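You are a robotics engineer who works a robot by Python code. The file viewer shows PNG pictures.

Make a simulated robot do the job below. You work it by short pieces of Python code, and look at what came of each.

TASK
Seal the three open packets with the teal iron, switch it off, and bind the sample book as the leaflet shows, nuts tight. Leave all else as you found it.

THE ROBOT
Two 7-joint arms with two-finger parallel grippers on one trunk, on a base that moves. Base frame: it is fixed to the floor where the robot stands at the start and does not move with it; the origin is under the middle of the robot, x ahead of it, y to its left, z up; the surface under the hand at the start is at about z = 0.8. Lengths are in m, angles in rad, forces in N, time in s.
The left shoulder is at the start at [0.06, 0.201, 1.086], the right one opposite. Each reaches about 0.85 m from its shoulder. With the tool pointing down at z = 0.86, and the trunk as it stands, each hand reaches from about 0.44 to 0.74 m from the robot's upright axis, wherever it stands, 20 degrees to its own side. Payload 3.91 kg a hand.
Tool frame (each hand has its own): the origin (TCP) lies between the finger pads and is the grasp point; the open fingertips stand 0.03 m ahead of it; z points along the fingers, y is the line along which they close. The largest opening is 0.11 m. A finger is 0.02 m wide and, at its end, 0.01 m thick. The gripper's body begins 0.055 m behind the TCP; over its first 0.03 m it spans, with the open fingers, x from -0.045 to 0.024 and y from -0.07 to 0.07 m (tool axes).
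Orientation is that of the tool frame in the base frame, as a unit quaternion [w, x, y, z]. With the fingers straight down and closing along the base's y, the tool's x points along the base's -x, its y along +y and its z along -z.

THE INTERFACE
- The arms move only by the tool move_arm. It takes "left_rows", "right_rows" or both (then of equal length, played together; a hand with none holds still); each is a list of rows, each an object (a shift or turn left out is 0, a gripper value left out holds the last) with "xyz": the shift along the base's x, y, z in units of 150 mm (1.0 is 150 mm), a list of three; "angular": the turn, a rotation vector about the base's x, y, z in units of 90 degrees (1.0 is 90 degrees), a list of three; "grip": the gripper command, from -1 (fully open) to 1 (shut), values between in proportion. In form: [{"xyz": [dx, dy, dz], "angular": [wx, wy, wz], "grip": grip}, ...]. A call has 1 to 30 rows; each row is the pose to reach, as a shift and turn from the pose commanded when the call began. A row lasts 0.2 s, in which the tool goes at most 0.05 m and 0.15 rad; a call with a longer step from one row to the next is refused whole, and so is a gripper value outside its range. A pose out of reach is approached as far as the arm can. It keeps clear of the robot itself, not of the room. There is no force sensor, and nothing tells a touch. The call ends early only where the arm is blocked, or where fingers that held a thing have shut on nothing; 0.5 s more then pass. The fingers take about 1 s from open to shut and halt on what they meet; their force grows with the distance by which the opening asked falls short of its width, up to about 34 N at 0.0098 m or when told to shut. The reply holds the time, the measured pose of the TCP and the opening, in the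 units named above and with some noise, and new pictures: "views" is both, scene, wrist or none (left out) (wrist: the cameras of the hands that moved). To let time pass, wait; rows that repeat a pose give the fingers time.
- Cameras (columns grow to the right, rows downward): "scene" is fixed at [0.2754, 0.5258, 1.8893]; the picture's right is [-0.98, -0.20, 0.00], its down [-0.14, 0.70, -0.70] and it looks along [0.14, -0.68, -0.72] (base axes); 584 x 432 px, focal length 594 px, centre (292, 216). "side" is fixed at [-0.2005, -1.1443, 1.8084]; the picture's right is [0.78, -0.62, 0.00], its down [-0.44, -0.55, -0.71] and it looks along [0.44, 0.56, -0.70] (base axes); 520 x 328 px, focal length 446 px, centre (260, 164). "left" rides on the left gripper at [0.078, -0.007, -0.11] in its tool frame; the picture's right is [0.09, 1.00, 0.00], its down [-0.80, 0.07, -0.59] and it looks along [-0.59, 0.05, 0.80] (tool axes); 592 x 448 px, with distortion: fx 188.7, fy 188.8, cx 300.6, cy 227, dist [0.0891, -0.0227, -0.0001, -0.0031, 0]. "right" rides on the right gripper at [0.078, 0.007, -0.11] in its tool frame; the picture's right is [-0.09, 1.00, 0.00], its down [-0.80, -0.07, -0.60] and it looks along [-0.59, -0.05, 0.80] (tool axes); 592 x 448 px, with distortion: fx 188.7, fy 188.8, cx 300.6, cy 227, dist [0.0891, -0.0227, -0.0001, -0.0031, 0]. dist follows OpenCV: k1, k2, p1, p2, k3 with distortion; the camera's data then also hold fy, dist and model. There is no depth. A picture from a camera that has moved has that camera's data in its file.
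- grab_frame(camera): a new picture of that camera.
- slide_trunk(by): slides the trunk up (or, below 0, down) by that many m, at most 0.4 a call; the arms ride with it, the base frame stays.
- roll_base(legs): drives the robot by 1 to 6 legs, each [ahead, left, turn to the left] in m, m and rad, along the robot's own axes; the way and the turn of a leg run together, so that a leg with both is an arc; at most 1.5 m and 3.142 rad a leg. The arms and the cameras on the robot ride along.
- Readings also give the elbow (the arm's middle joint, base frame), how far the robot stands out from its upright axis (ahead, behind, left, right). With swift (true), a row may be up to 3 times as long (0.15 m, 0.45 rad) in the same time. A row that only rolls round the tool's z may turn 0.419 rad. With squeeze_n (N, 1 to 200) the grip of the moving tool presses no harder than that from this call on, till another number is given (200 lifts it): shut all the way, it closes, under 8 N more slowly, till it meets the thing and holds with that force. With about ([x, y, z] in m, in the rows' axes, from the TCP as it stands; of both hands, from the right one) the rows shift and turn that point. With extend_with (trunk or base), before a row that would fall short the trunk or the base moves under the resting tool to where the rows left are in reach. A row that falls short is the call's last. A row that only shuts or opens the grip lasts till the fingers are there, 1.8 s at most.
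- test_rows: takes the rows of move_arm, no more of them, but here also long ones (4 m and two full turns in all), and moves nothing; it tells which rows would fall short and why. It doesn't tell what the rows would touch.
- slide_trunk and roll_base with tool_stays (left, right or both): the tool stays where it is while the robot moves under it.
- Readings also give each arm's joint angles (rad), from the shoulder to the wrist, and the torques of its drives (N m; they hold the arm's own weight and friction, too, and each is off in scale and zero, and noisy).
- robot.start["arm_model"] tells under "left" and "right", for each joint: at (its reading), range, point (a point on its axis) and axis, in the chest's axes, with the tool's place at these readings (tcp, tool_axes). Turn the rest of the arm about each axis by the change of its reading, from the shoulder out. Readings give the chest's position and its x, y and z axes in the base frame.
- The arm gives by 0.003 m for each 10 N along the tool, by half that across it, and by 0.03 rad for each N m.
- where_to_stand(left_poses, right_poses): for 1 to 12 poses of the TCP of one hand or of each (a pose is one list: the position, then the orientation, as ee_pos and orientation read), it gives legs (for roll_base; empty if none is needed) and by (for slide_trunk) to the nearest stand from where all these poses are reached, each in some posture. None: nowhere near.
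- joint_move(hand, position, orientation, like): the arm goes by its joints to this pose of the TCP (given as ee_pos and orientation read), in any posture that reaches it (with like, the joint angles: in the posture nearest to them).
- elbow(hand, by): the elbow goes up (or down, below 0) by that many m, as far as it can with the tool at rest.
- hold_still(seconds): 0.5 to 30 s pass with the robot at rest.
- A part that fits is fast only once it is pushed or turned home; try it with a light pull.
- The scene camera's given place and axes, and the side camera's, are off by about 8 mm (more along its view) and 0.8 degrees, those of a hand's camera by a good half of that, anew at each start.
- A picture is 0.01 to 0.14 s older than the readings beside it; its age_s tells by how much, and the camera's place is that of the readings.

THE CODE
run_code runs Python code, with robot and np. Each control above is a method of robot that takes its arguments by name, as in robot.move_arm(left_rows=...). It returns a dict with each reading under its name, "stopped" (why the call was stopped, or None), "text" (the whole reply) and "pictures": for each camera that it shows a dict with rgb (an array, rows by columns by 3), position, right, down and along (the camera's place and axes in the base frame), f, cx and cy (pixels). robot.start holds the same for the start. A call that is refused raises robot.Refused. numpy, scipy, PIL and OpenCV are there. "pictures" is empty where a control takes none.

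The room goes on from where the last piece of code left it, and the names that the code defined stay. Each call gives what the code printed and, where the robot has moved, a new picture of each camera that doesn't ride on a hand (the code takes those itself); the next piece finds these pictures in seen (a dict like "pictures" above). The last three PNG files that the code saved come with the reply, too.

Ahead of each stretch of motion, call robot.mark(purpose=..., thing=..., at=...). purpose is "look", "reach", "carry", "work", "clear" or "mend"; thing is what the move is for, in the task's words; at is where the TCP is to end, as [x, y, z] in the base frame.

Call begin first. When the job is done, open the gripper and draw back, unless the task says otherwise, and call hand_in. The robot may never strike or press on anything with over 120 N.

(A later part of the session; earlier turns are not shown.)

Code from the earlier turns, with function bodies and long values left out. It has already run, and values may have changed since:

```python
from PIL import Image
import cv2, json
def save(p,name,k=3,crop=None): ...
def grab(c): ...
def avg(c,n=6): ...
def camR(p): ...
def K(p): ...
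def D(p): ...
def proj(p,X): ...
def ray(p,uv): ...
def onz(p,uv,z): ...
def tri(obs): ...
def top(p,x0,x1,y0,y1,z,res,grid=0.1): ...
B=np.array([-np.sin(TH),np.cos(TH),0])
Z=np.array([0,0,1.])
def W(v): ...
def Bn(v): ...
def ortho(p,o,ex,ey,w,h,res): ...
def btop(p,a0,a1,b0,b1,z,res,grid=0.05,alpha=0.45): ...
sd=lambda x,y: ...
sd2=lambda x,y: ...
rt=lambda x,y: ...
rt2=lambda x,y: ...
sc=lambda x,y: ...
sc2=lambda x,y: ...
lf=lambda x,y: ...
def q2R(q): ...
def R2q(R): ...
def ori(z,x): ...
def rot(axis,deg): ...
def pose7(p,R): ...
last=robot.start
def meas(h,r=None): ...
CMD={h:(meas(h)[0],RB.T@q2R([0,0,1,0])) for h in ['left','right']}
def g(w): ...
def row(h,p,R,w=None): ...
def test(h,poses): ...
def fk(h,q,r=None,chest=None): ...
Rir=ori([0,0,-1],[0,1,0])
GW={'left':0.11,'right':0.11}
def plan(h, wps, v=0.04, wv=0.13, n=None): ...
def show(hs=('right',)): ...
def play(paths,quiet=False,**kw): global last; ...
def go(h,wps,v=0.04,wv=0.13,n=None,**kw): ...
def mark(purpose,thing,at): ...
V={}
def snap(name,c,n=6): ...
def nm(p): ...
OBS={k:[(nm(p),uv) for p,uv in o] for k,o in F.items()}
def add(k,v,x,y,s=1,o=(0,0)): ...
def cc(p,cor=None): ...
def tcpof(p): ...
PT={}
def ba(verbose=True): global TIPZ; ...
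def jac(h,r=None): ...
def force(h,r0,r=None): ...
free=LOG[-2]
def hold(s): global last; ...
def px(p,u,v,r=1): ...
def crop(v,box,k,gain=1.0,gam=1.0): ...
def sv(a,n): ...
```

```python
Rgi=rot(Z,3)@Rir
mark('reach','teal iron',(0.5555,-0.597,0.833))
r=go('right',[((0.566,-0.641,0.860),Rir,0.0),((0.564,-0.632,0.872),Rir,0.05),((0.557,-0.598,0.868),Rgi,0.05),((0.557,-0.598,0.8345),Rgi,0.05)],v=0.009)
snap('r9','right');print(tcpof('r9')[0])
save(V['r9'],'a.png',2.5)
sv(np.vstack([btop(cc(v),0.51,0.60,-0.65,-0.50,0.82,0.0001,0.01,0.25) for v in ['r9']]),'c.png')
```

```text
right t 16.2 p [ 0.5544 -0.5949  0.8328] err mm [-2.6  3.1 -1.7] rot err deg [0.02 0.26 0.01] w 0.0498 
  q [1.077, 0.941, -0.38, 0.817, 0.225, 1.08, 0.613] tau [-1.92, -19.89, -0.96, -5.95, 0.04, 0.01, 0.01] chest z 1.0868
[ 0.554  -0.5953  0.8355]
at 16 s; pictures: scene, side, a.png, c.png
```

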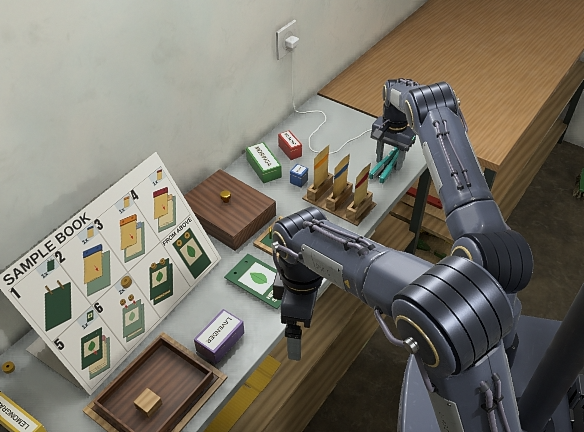

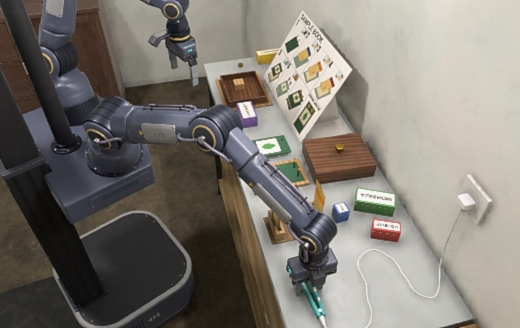

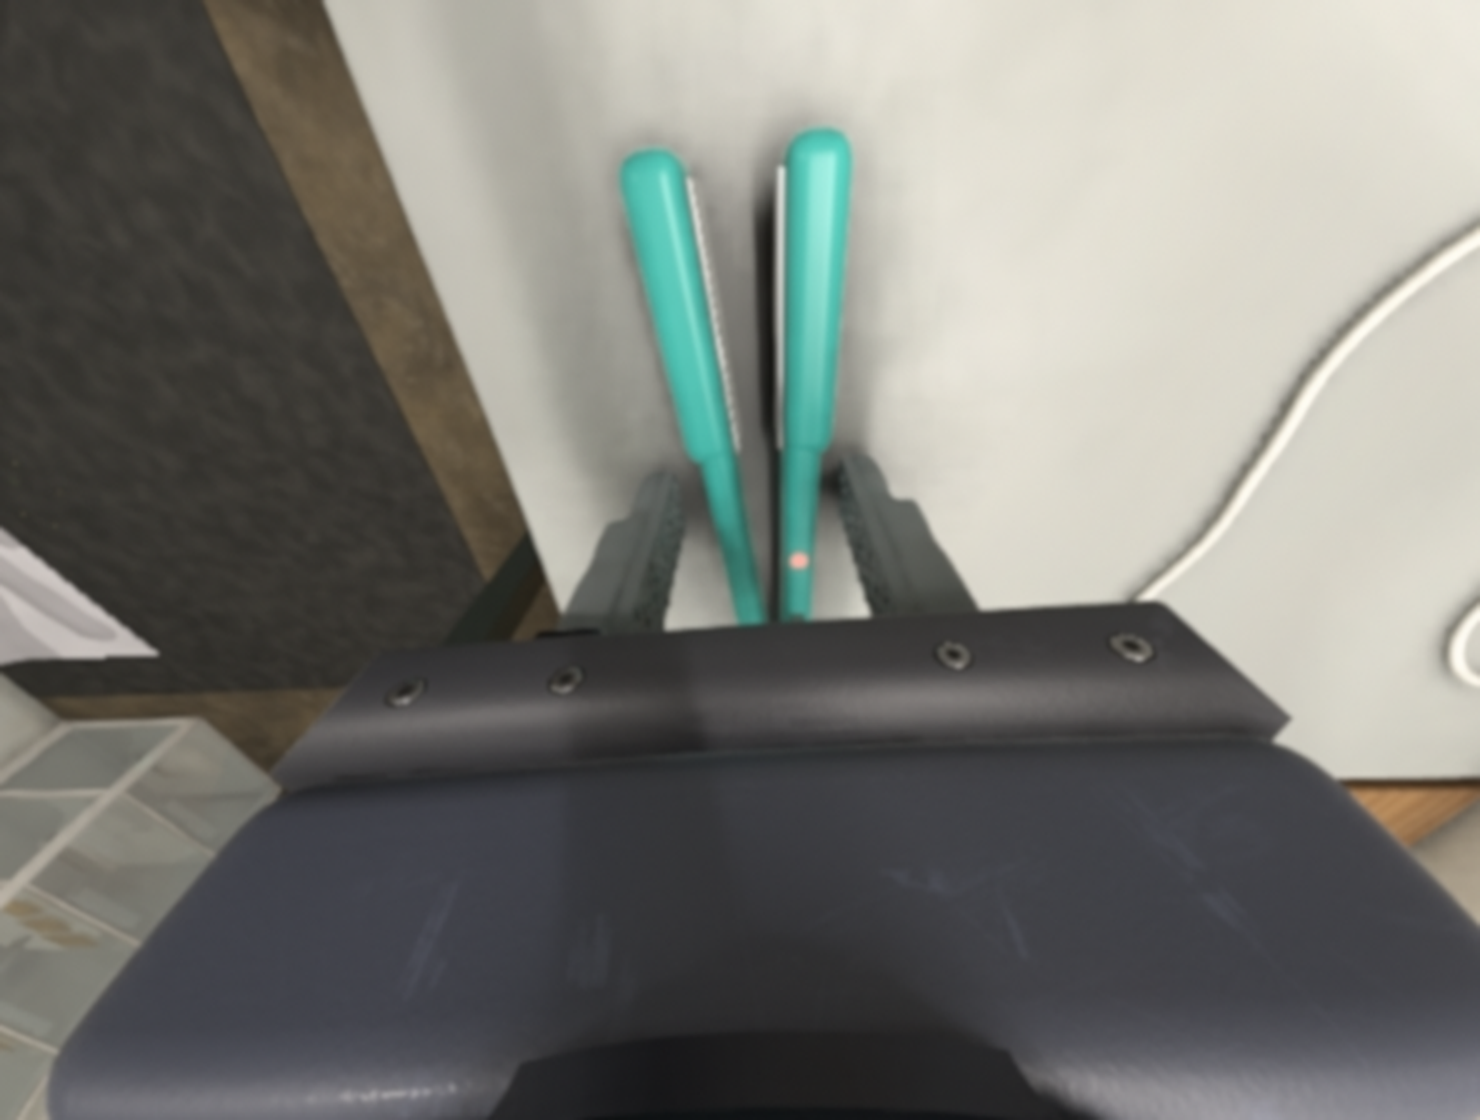

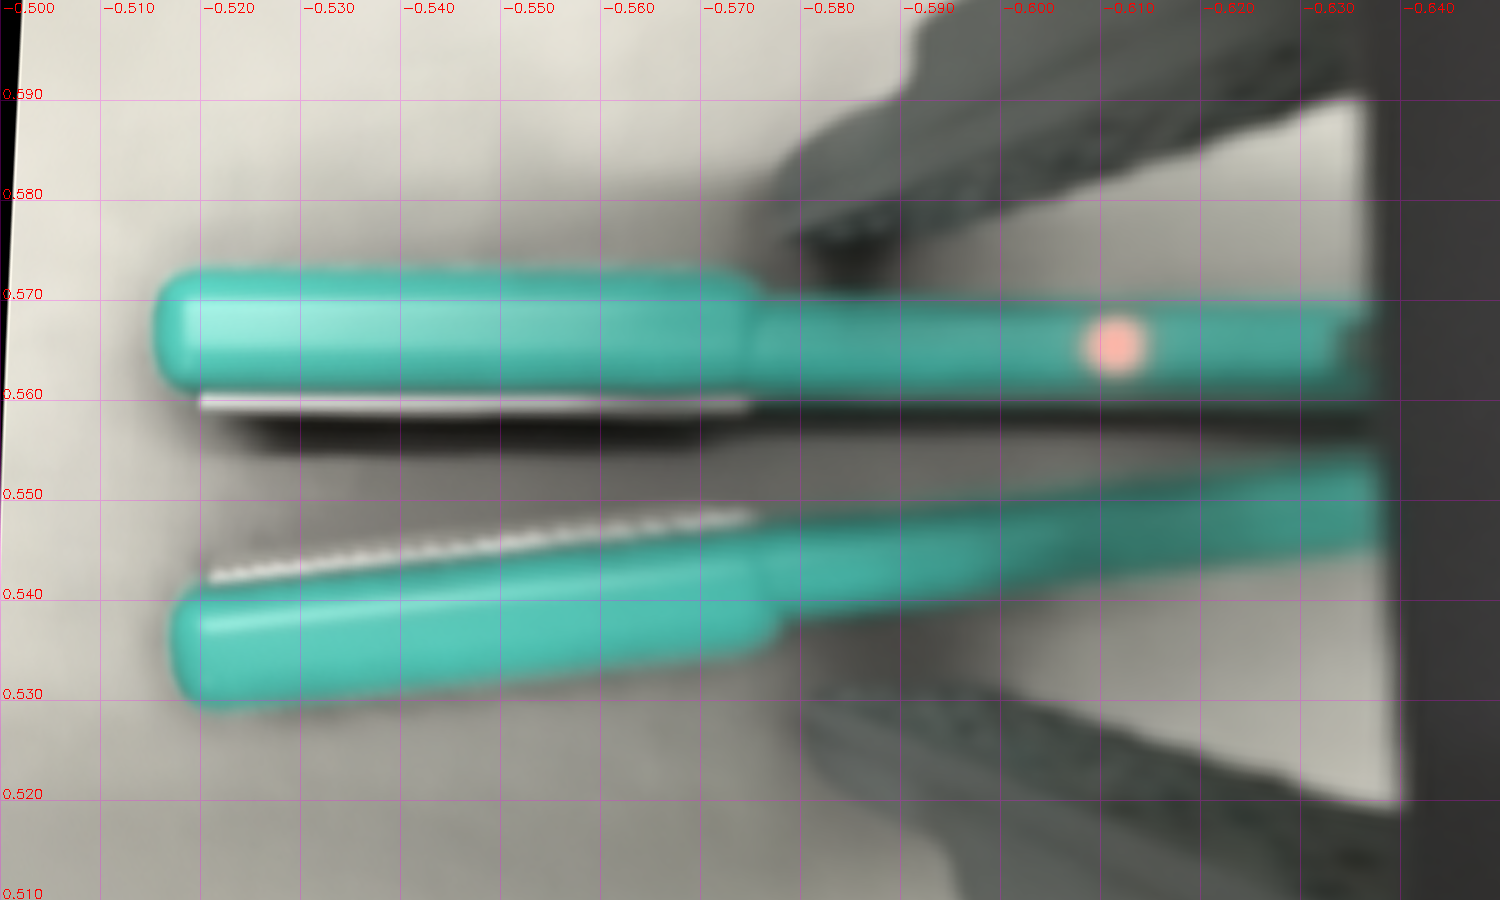

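```python
r=go('right',[((0.5572,-0.598,0.8335),Rgi,0.0275)],n=3)
snap('r10','right');print(tcpof('r10')[0])
def ttop(v,x0,x1,y0,y1,z,res,grid=0.01,alpha=0.25):
    # view in the tool frame: right = +y, up = +x
    p=cc(v);t,R=tcpof(v);im=ortho(p,W(t+R@np.array([x1,y0,z])),W(R[:,1]),-W(R[:,0]),y1-y0,x1-x0,res).copy();ov=im.copy()
    for x in np.arange(np.ceil(x0/grid)*grid,x1,grid):
        r=int(round((x1-x)/res)); cv2.line(ov,(0,r),(im.shape[1],r),(255,0,255),1)
        for I in (im,ov): cv2.putText(I,'%.0f'%(x*1000),(2,r-2),0,0.45,(255,0,0),1)
    for y in np.arange(np.ceil(y0/grid)*grid,y1,grid):
        c=int(round((y-y0)/res)); cv2.line(ov,(c,0),(c,im.shape[0]),(255,0,255),1)
        for I in (im,ov): cv2.putText(I,'%.0f'%(y*1000),(c+2,12),0,0.45,(255,0,0),1)
    return cv2.addWeighted(im,1-alpha,ov,alpha,0)
sv(np.hstack([ttop(v,-0.04,0.09,-0.035,0.035,0.014,0.00012) for v in ['r9','r10']]),'c.png')
```

```text
right t 17.6 p [ 0.555  -0.5953  0.835 ] err mm [-2.2  2.7  1.5] rot err deg [0.16 0.04 0.17] w 0.0288 
  q [1.079, 0.941, -0.379, 0.813, 0.227, 1.084, 0.611] tau [-2.39, -19.42, -1.32, -5.35, -0.1, -0.1, 0.09] chest z 1.0868
[ 0.5536 -0.5942  0.8355]
at 18 s; pictures: scene, side, c.png
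```

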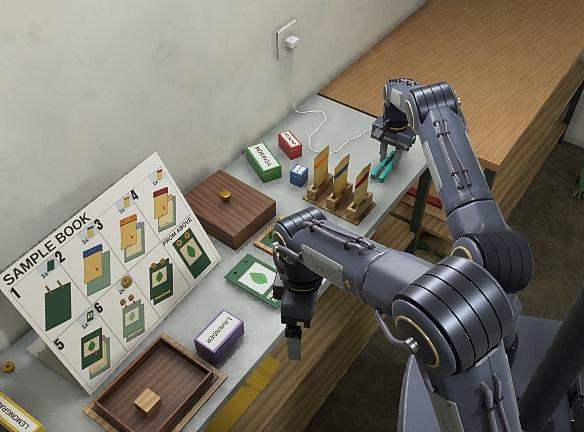

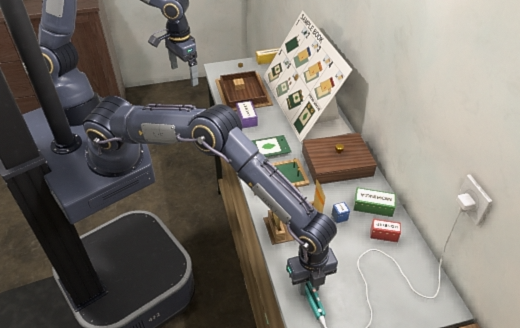

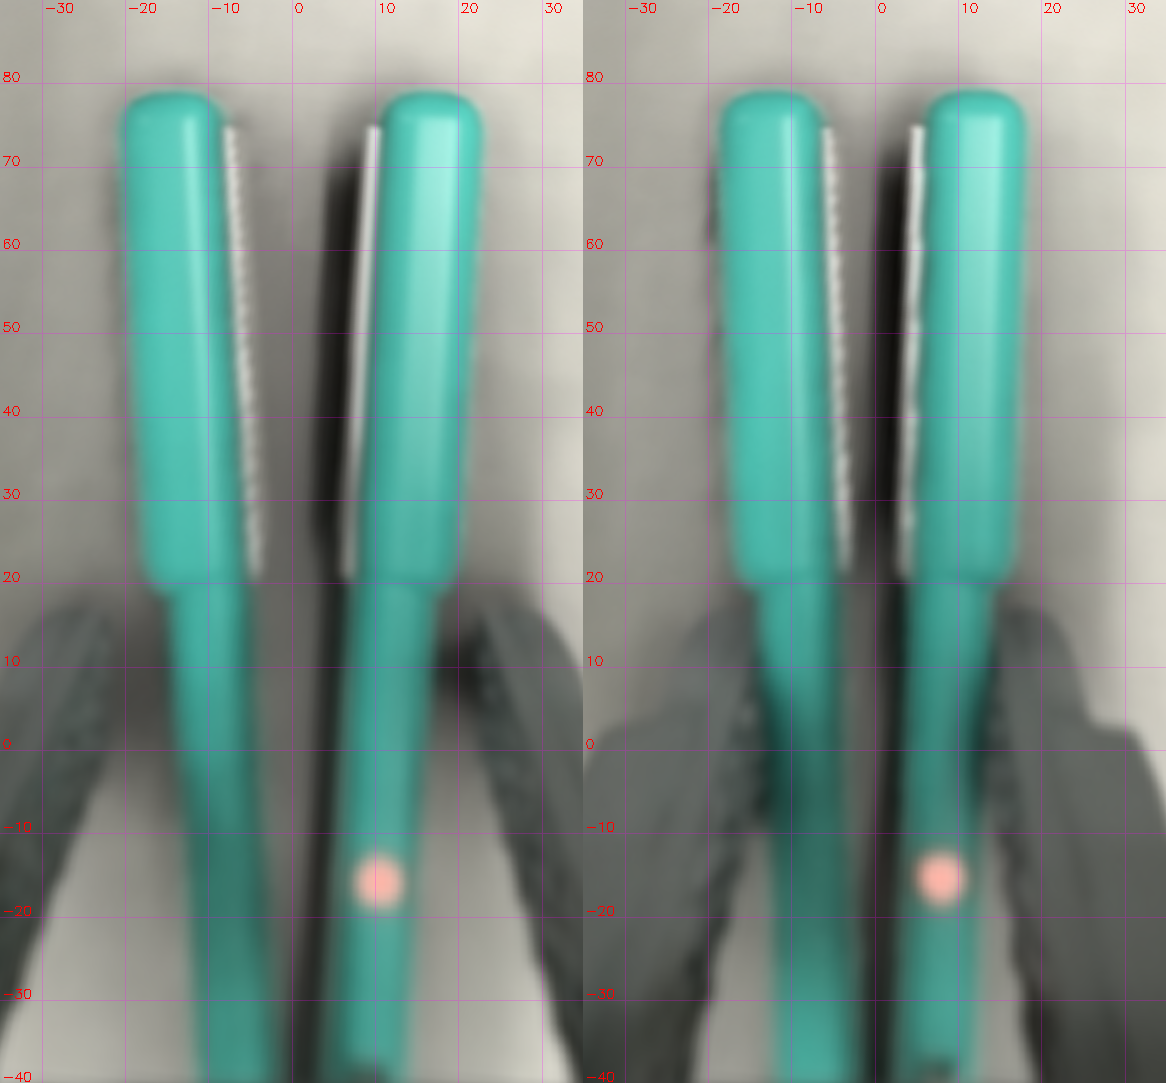

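```python
IRON_HOME=(CMD['right'][0].copy(),Rgi.copy())
mark('carry','teal iron',(0.529,-0.46,0.953))
r=go('right',[((0.556,-0.595,0.865),Rgi)],v=0.01)
snap('r11','right');print(tcpof('r11')[0])
sv(np.hstack([ttop(v,-0.04,0.09,-0.035,0.035,0.014,0.00012) for v in ['r10','r11']]),'c.png')
```

```text
right t 18.8 p [ 0.5535 -0.5928  0.865 ] err mm [-2.5  2.2  0. ] rot err deg [0.12 0.2  0.17] w 0.0288 
  q [1.058, 0.876, -0.387, 0.845, 0.215, 1.117, 0.614] tau [-2.21, -19.93, -1.13, -6.45, 0.02, 0.09, 0.09] chest z 1.0868
[ 0.555  -0.5924  0.8654]
at 19 s; pictures: scene, side, c.png
```

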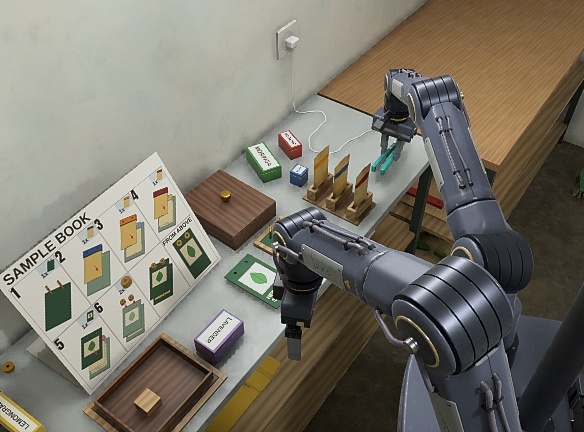

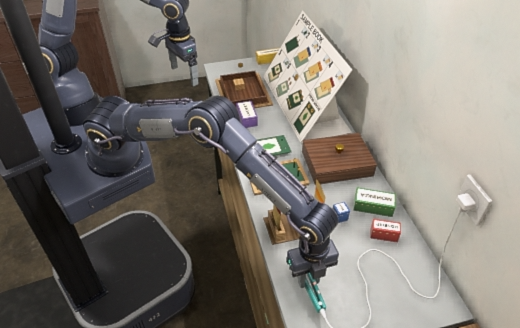

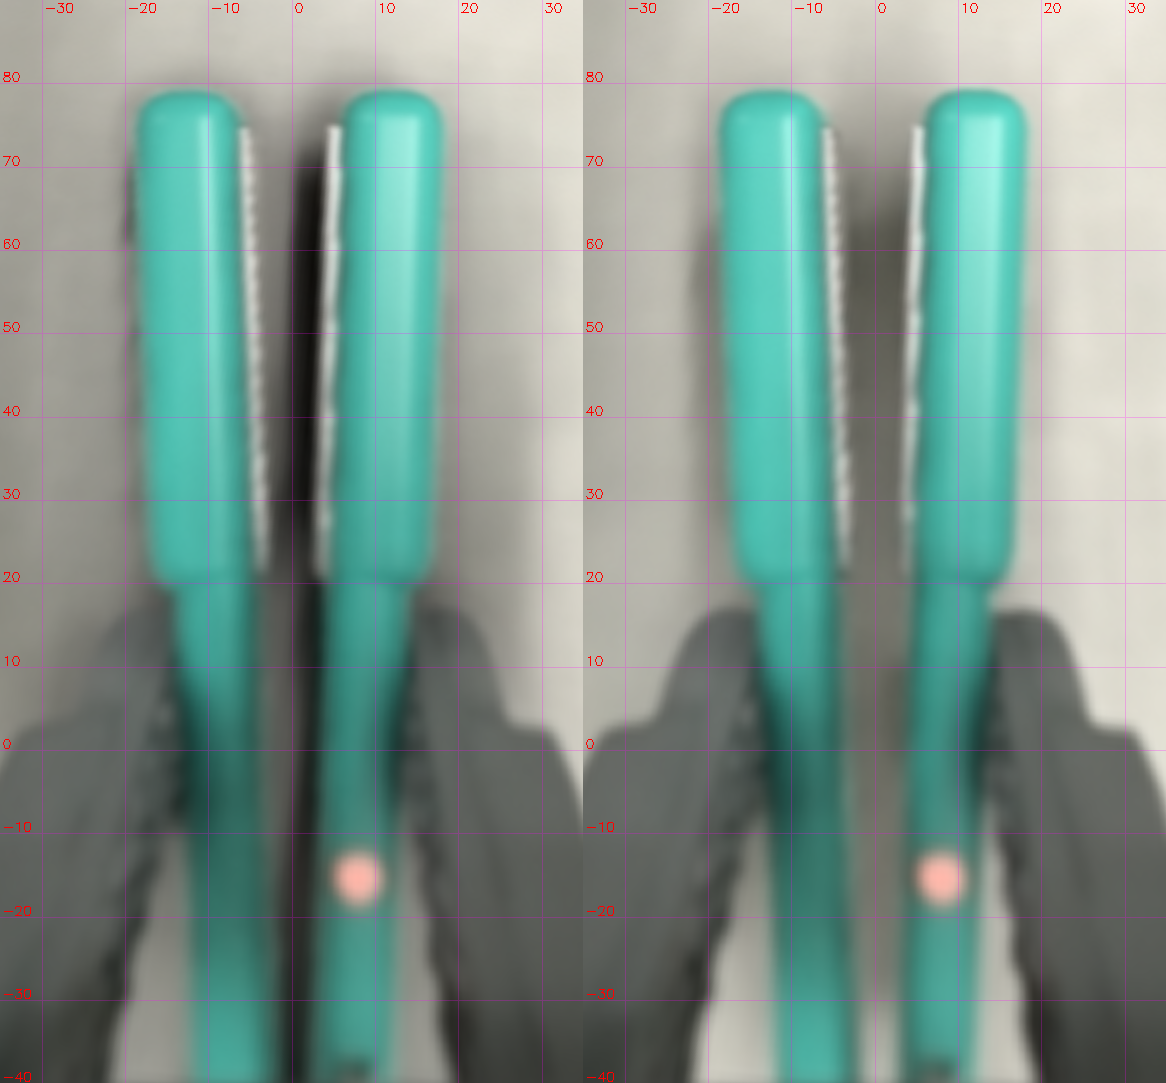

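```python
off=np.array([-0.0019,0.002,-0.0005])
CMD['right']=(CMD['right'][0]+off,CMD['right'][1]);IRON_HOME=(IRON_HOME[0]+off,IRON_HOME[1])
r=go('right',[((0.535,-0.555,0.945),Rir),((0.529,-0.513,0.9545),Rir)],v=0.02)
snap('r12','right');print(tcpof('r12')[0]);snap('scene12','scene');snap('side12','side');snap('left12','left')
save(V['r12'],'a.png',2.5)
sv(np.hstack([ttop(v,-0.04,0.11,-0.035,0.035,0.016,0.00012) for v in ['r11','r12']]),'c.png')
sv(crop('scene12',(300,95,420,215),10),'b.png')
```

```text
right t 20.6 p [ 0.5291 -0.5106  0.9581] err mm [0.1 2.4 3.6] rot err deg [0.06 0.1  0.12] w 0.0288 
  q [0.82, 0.524, -0.463, 1.271, 0.112, 1.061, 0.763] tau [-1.81, -15.85, -0.69, -6.36, 0.0, 0.03, 0.06] chest z 1.0871
[ 0.5283 -0.5106  0.9581]
at 21 s; pictures: scene, side, a.png, c.png, b.png
```

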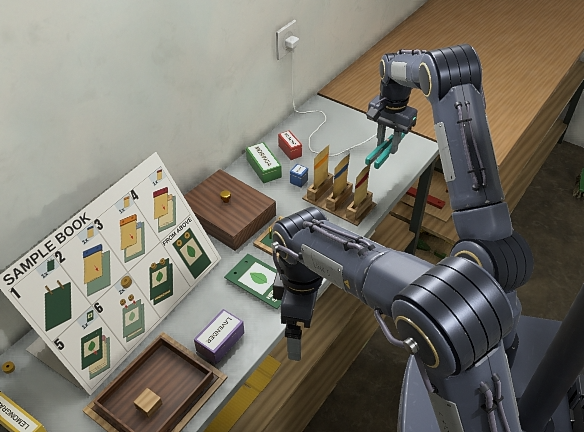

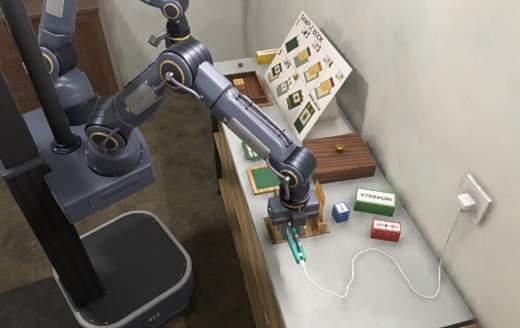

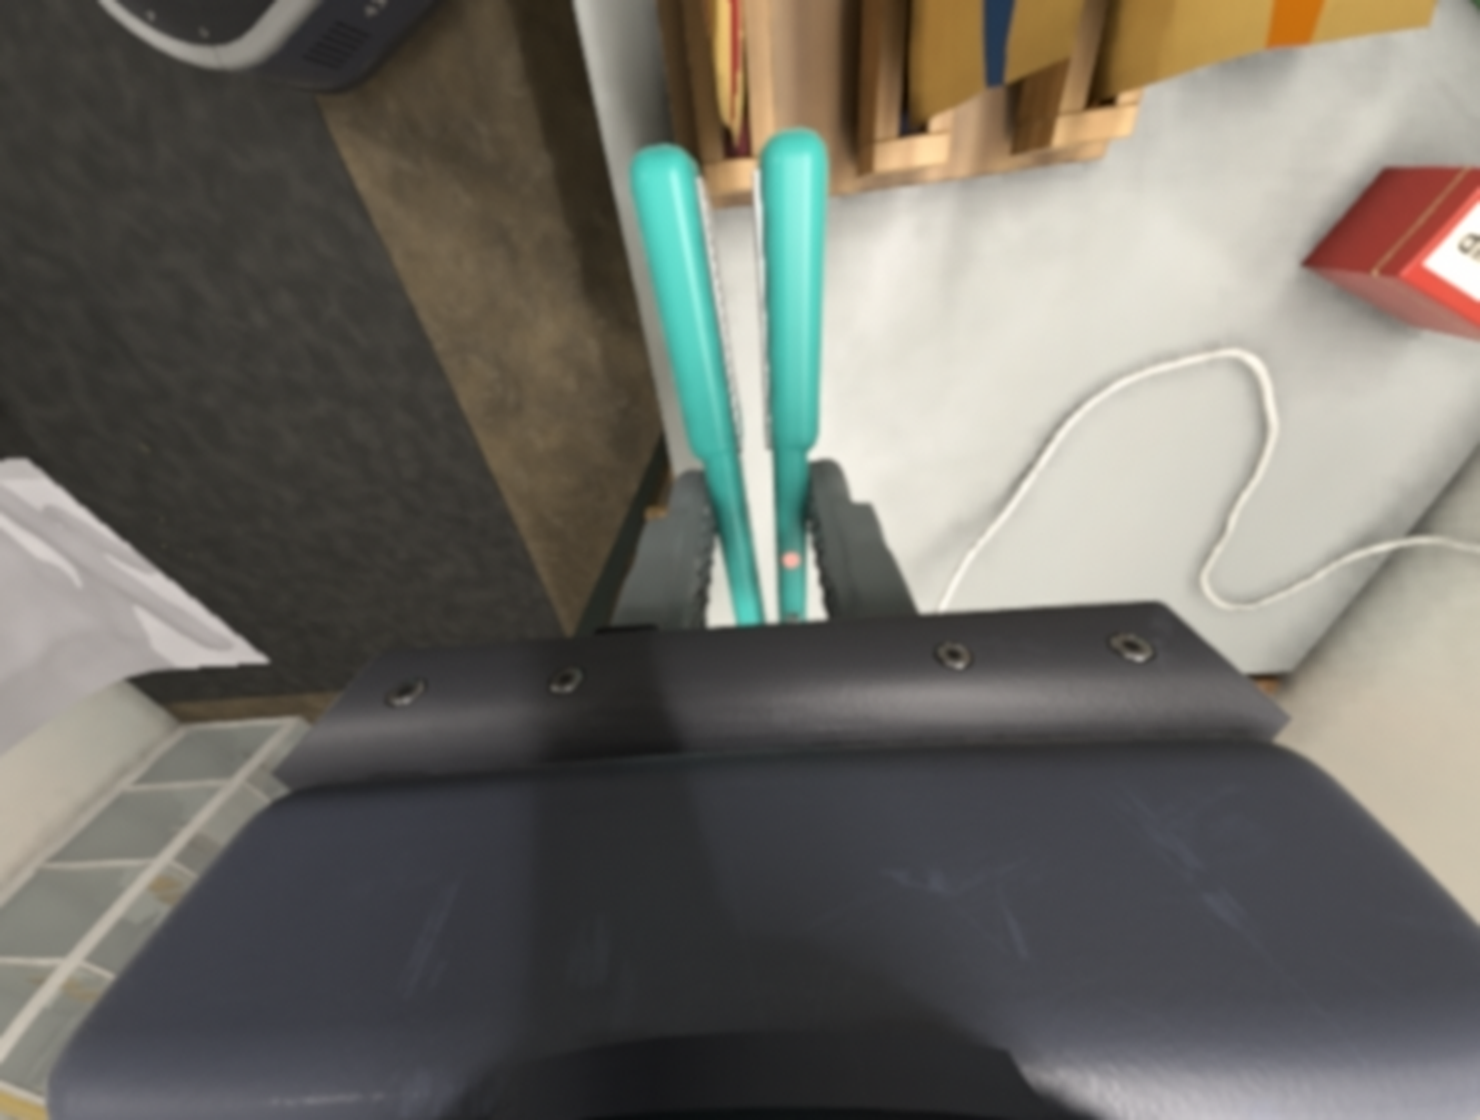

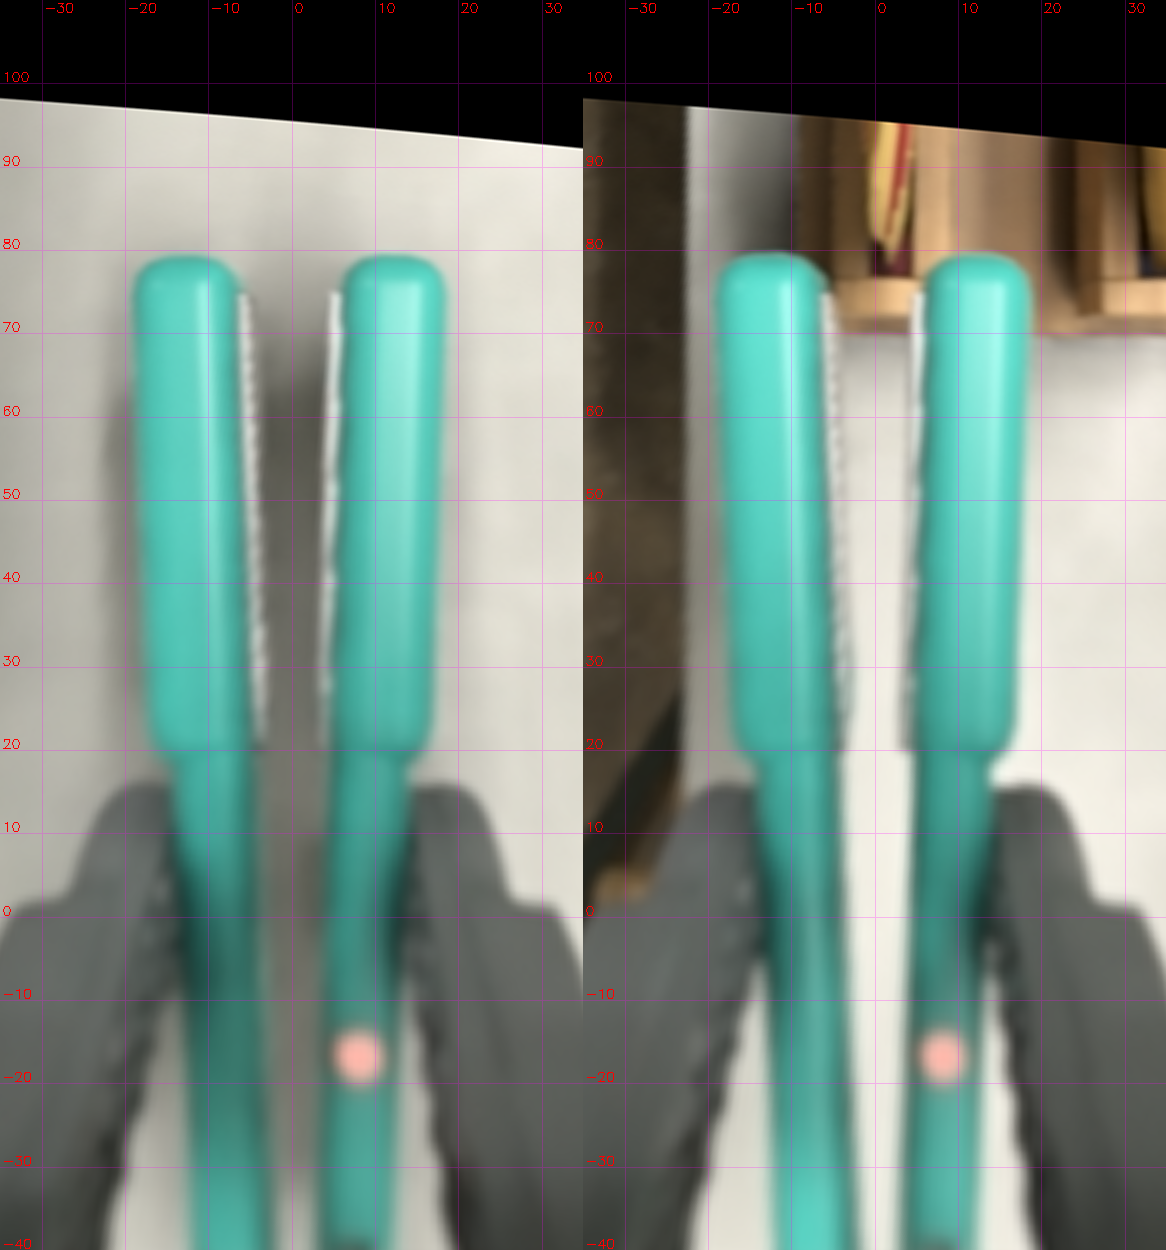

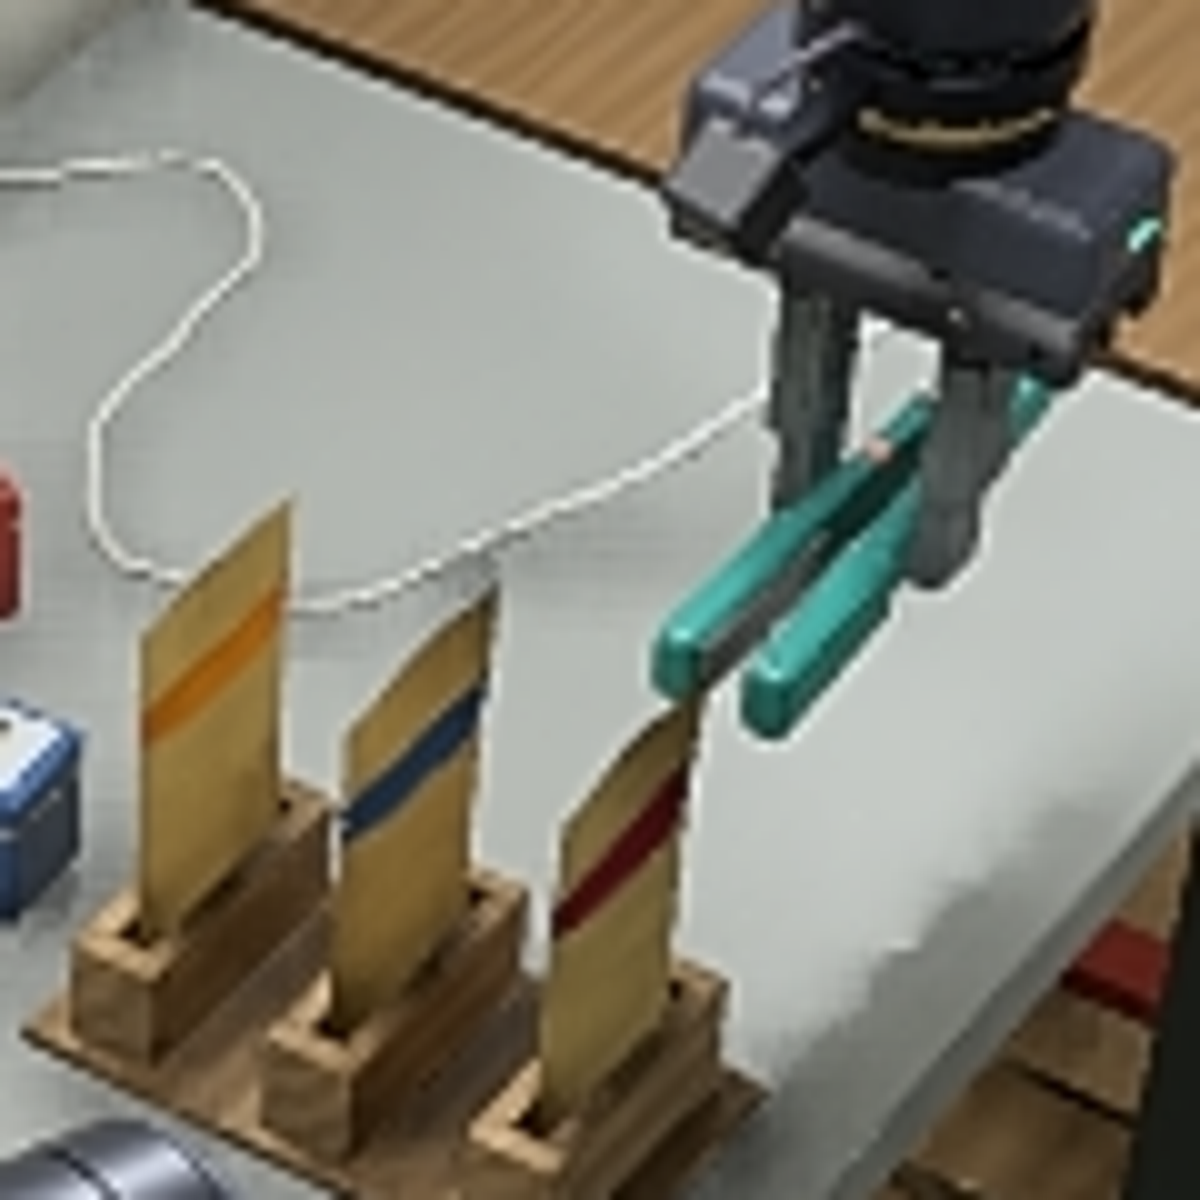

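```python
def bside(p,a,b0,b1,z0,z1,res,grid=0.01,alpha=0.25):
    im=ortho(p,W([a,b1,z1]),-B,-Z,b1-b0,z1-z0,res).copy(); ov=im.copy()
    for x in np.arange(np.ceil(z0/grid)*grid,z1,grid):
        r=int(round((z1-x)/res)); cv2.line(ov,(0,r),(im.shape[1],r),(255,0,255),1)
        for I in (im,ov): cv2.putText(I,'%.0f'%(x*1000),(2,r-2),0,0.45,(255,0,0),1)
    for y in np.arange(np.ceil(b0/grid)*grid,b1,grid):
        c=int(round((b1-y)/res)); cv2.line(ov,(c,0),(c,im.shape[0]),(255,0,255),1)
        for I in (im,ov): cv2.putText(I,'%.0f'%(y*1000),(c+2,12),0,0.4,(255,0,0),1)
    return cv2.addWeighted(im,1-alpha,ov,alpha,0)
sv(np.vstack([bside(cc('scene12'),0.533,-0.53,-0.34,0.88,0.96,0.00016),bside(cc('r1'),0.6504,-0.53,-0.34,0.83,0.96,0.00016)]),'a.png')
mark('work','teal iron (heating)',CMD['right'][0])
def lamp(): return px(grab('right'),316.6,224.2)
l0=lamp();print(l0)
for i in range(12):
    hold(3.0);l=lamp();print(last['time'],l)
    if np.abs(l-l0).max()>40: break
snap('r13','right');save(V['r13'],'b.png',4,(200,0,400,260))
```

```text
[248. 190. 176.]
23.7 [248. 188. 175.]
26.7 [245. 184. 171.]
29.7 [241. 181. 167.]
32.7 [246. 186. 172.]
35.7 [229. 171. 159.]
38.7 [243. 182. 169.]
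41.7 [243. 182. 169.]
44.7 [246. 186. 173.]
47.7 [246. 185. 172.]
50.7 [243. 181. 168.]
53.7 [248. 188. 175.]
56.7 [232. 172. 160.]
at 57 s; pictures: scene, side, a.png, b.png
```

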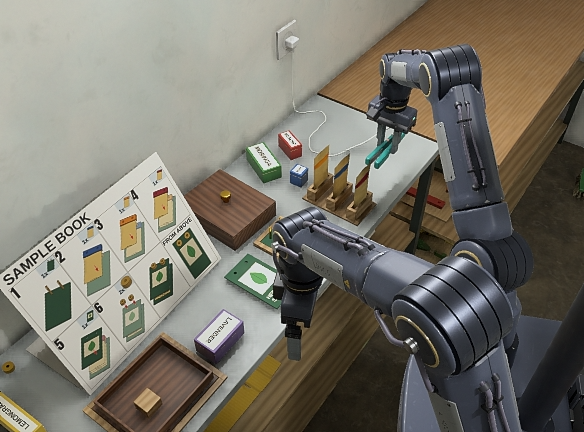

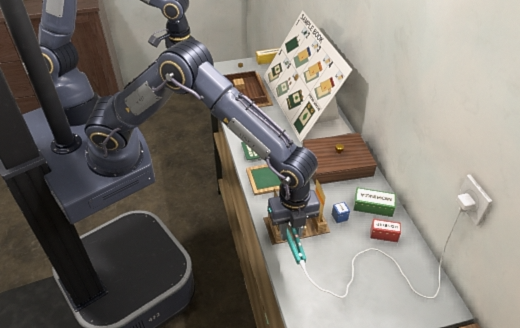

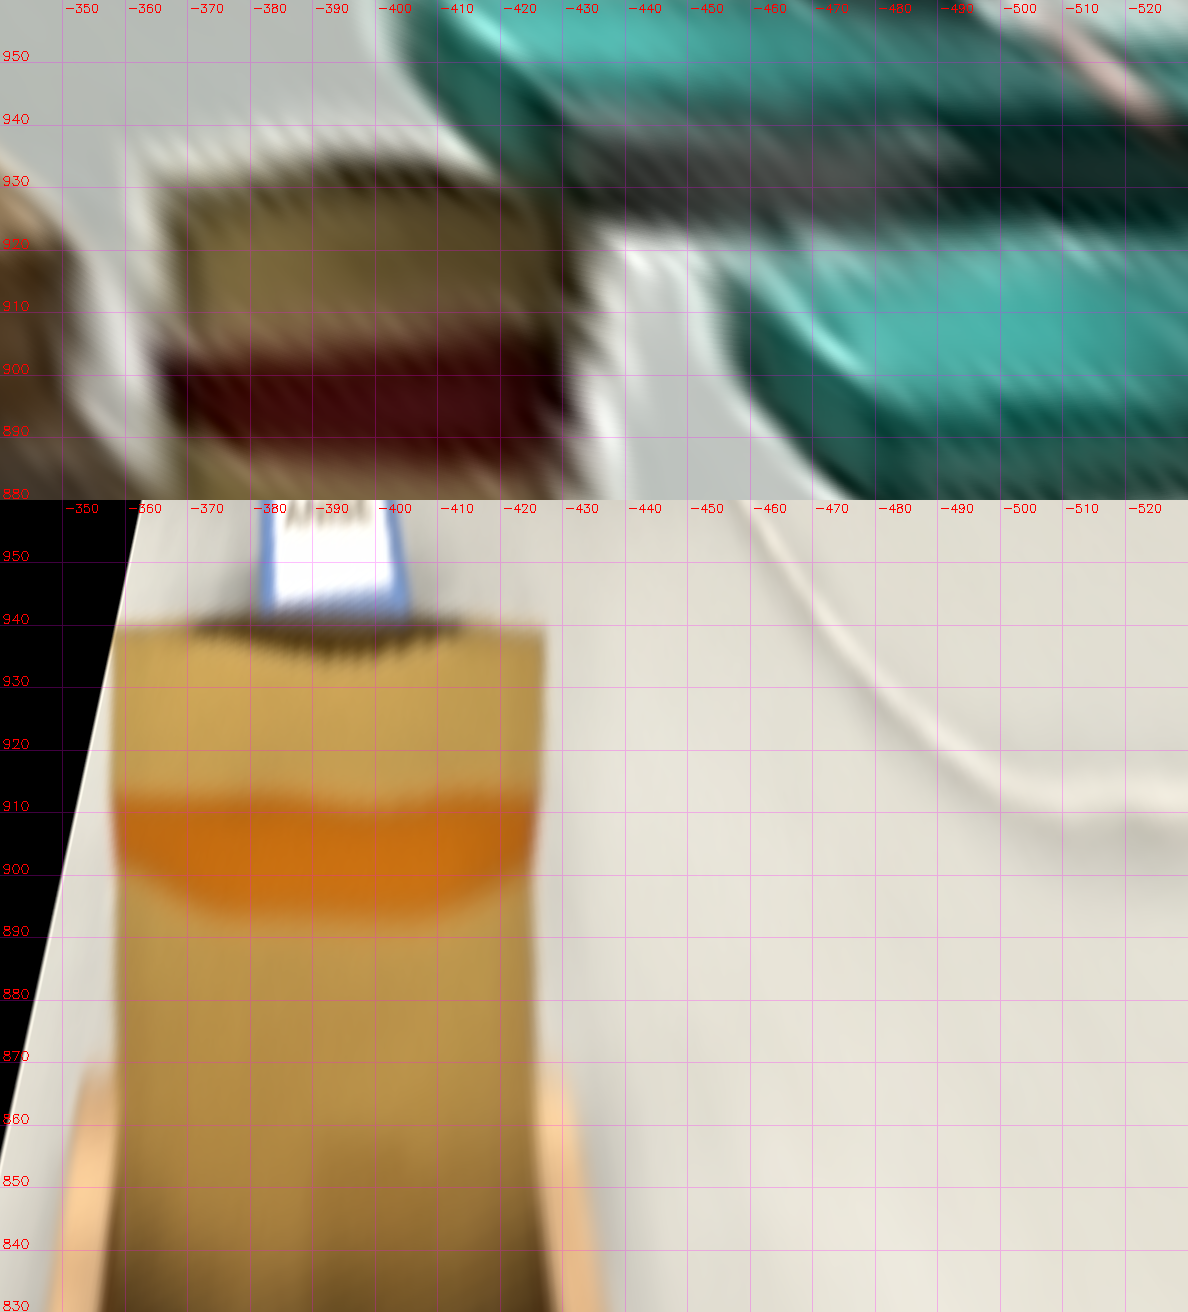

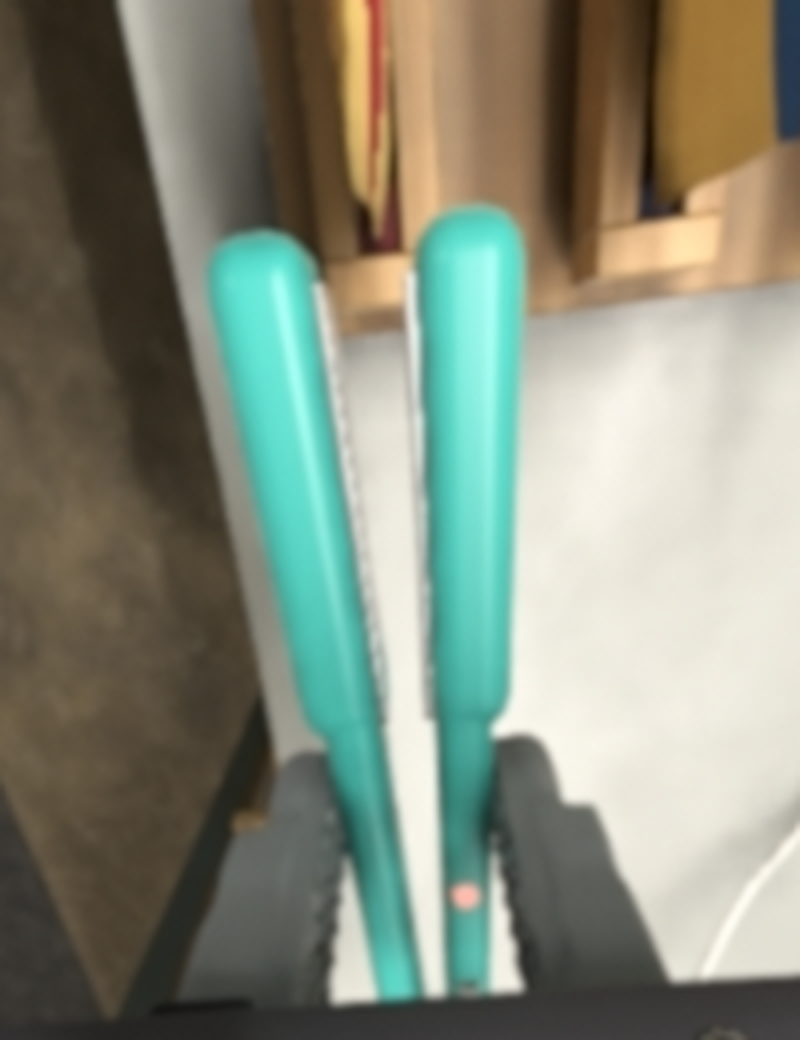

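```python
for i in range(2):
    hold(10.0);l=lamp();print(last['time'],l)
    if np.abs(l-l0).max()>40: break
mark('work','red packet (seal it)',(0.529,-0.461,0.9535))
r=go('right',[((0.5295,-0.500,0.9503),Rir),((0.5295,-0.463,0.950),Rir)],v=0.012)
snap('r14','right');print(tcpof('r14')[0]);snap('scene14','scene')
sv(np.hstack([ttop(v,-0.04,0.10,-0.035,0.035,0.016,0.00012) for v in ['r13','r14']]),'c.png')
sv(crop('scene14',(300,105,420,225),10),'b.png')
```

```text
66.7 [242. 255. 249.]
right t 68.2 p [ 0.5317 -0.4626  0.9513] err mm [2.2 0.4 1.3] rot err deg [0.12 0.19 0.21] w 0.0288 
  q [0.703, 0.473, -0.478, 1.417, 0.066, 0.979, 0.86] tau [-2.19, -15.54, -0.52, -5.89, 0.06, 0.08, 0.03] chest z 1.0871
[ 0.5302 -0.4622  0.952 ]
at 68 s; pictures: scene, side, c.png, b.png
```

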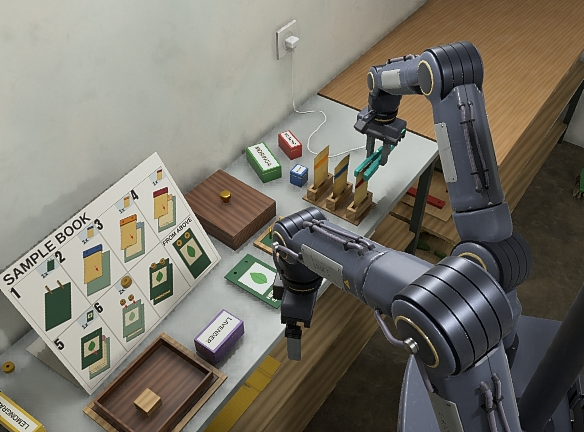

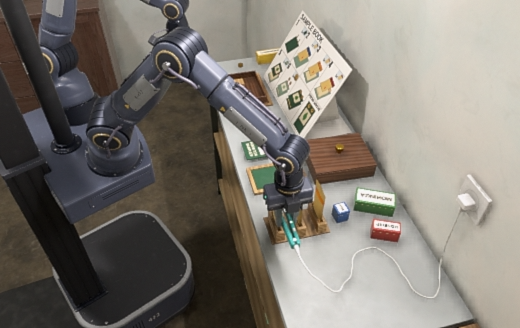

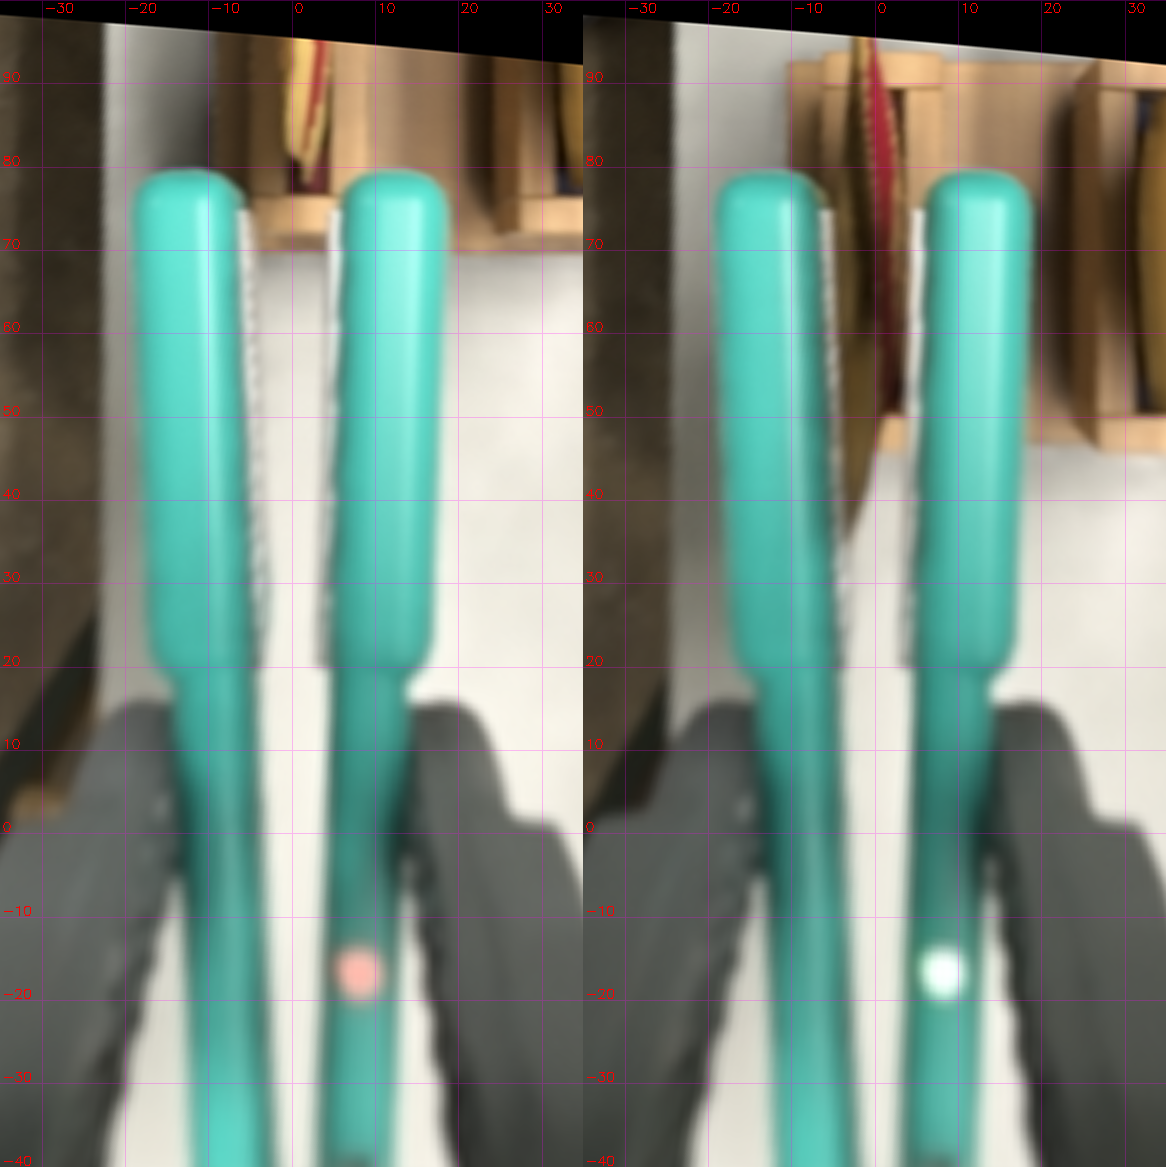

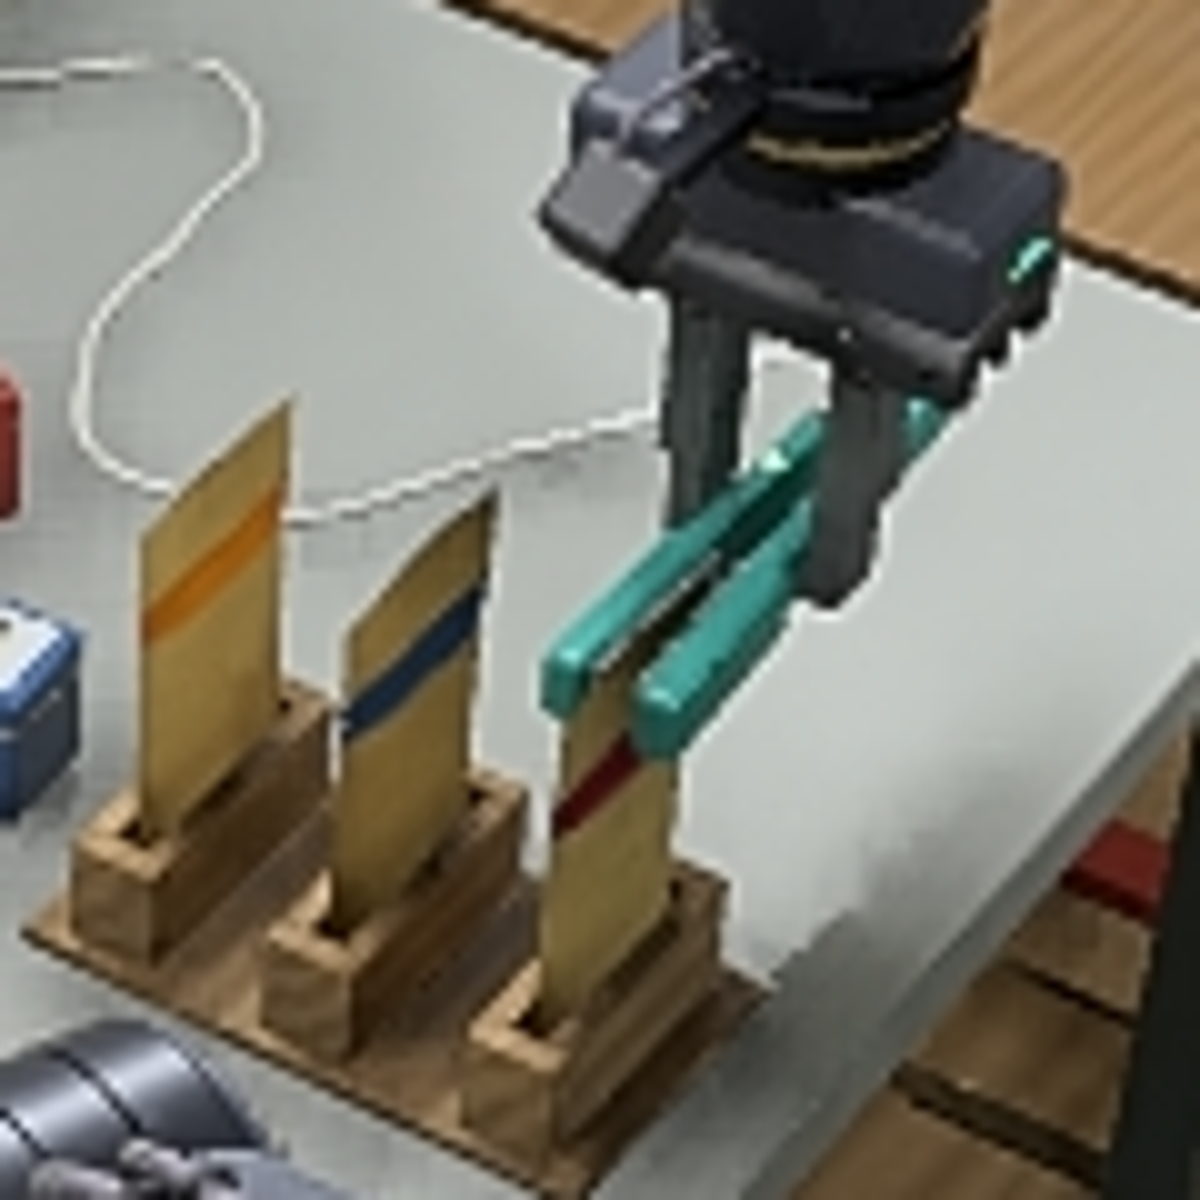

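```python
def press(p,name,dwell=2.0,wopen=0.028):
    t0=last['time']
    play({'right':[(np.array(p),Rir,GW['right']),(np.array(p),Rir,0.015)]},quiet=True);t1=last['time'];w=last['right_gripper_width']
    snap(name+'c','right',2)
    hold(dwell);t2=last['time'];w2=last['right_gripper_width']
    play({'right':[(np.array(p),Rir,wopen)]},quiet=True)
    print('times',t0,t1,t2,last['time'],'closed w',w,w2,'open w',last['right_gripper_width'],meas('right')[0])
    snap(name,'right');snap('scene_'+name,'scene')
press((0.5267,-0.463,0.951),'p1')
sv(np.hstack([ttop(v,-0.04,0.10,-0.035,0.035,0.016,0.00012) for v in ['p1c','p1']]),'c.png')
sv(np.hstack([crop(v,(340,140,390,200),14) for v in ['scene14','scene_p1']]),'b.png')
sv(np.hstack([crop(v,(260,0,330,180),7,1.2,0.7) for v in ['r14','p1c','p1']]),'a.png')
```

```text
times 68.2 69.5 71.5 72.5 closed w 0.0232 0.0232 open w 0.0279 [ 0.5277 -0.4629  0.9512]
at 73 s; pictures: scene, side, c.png, b.png, a.png
```

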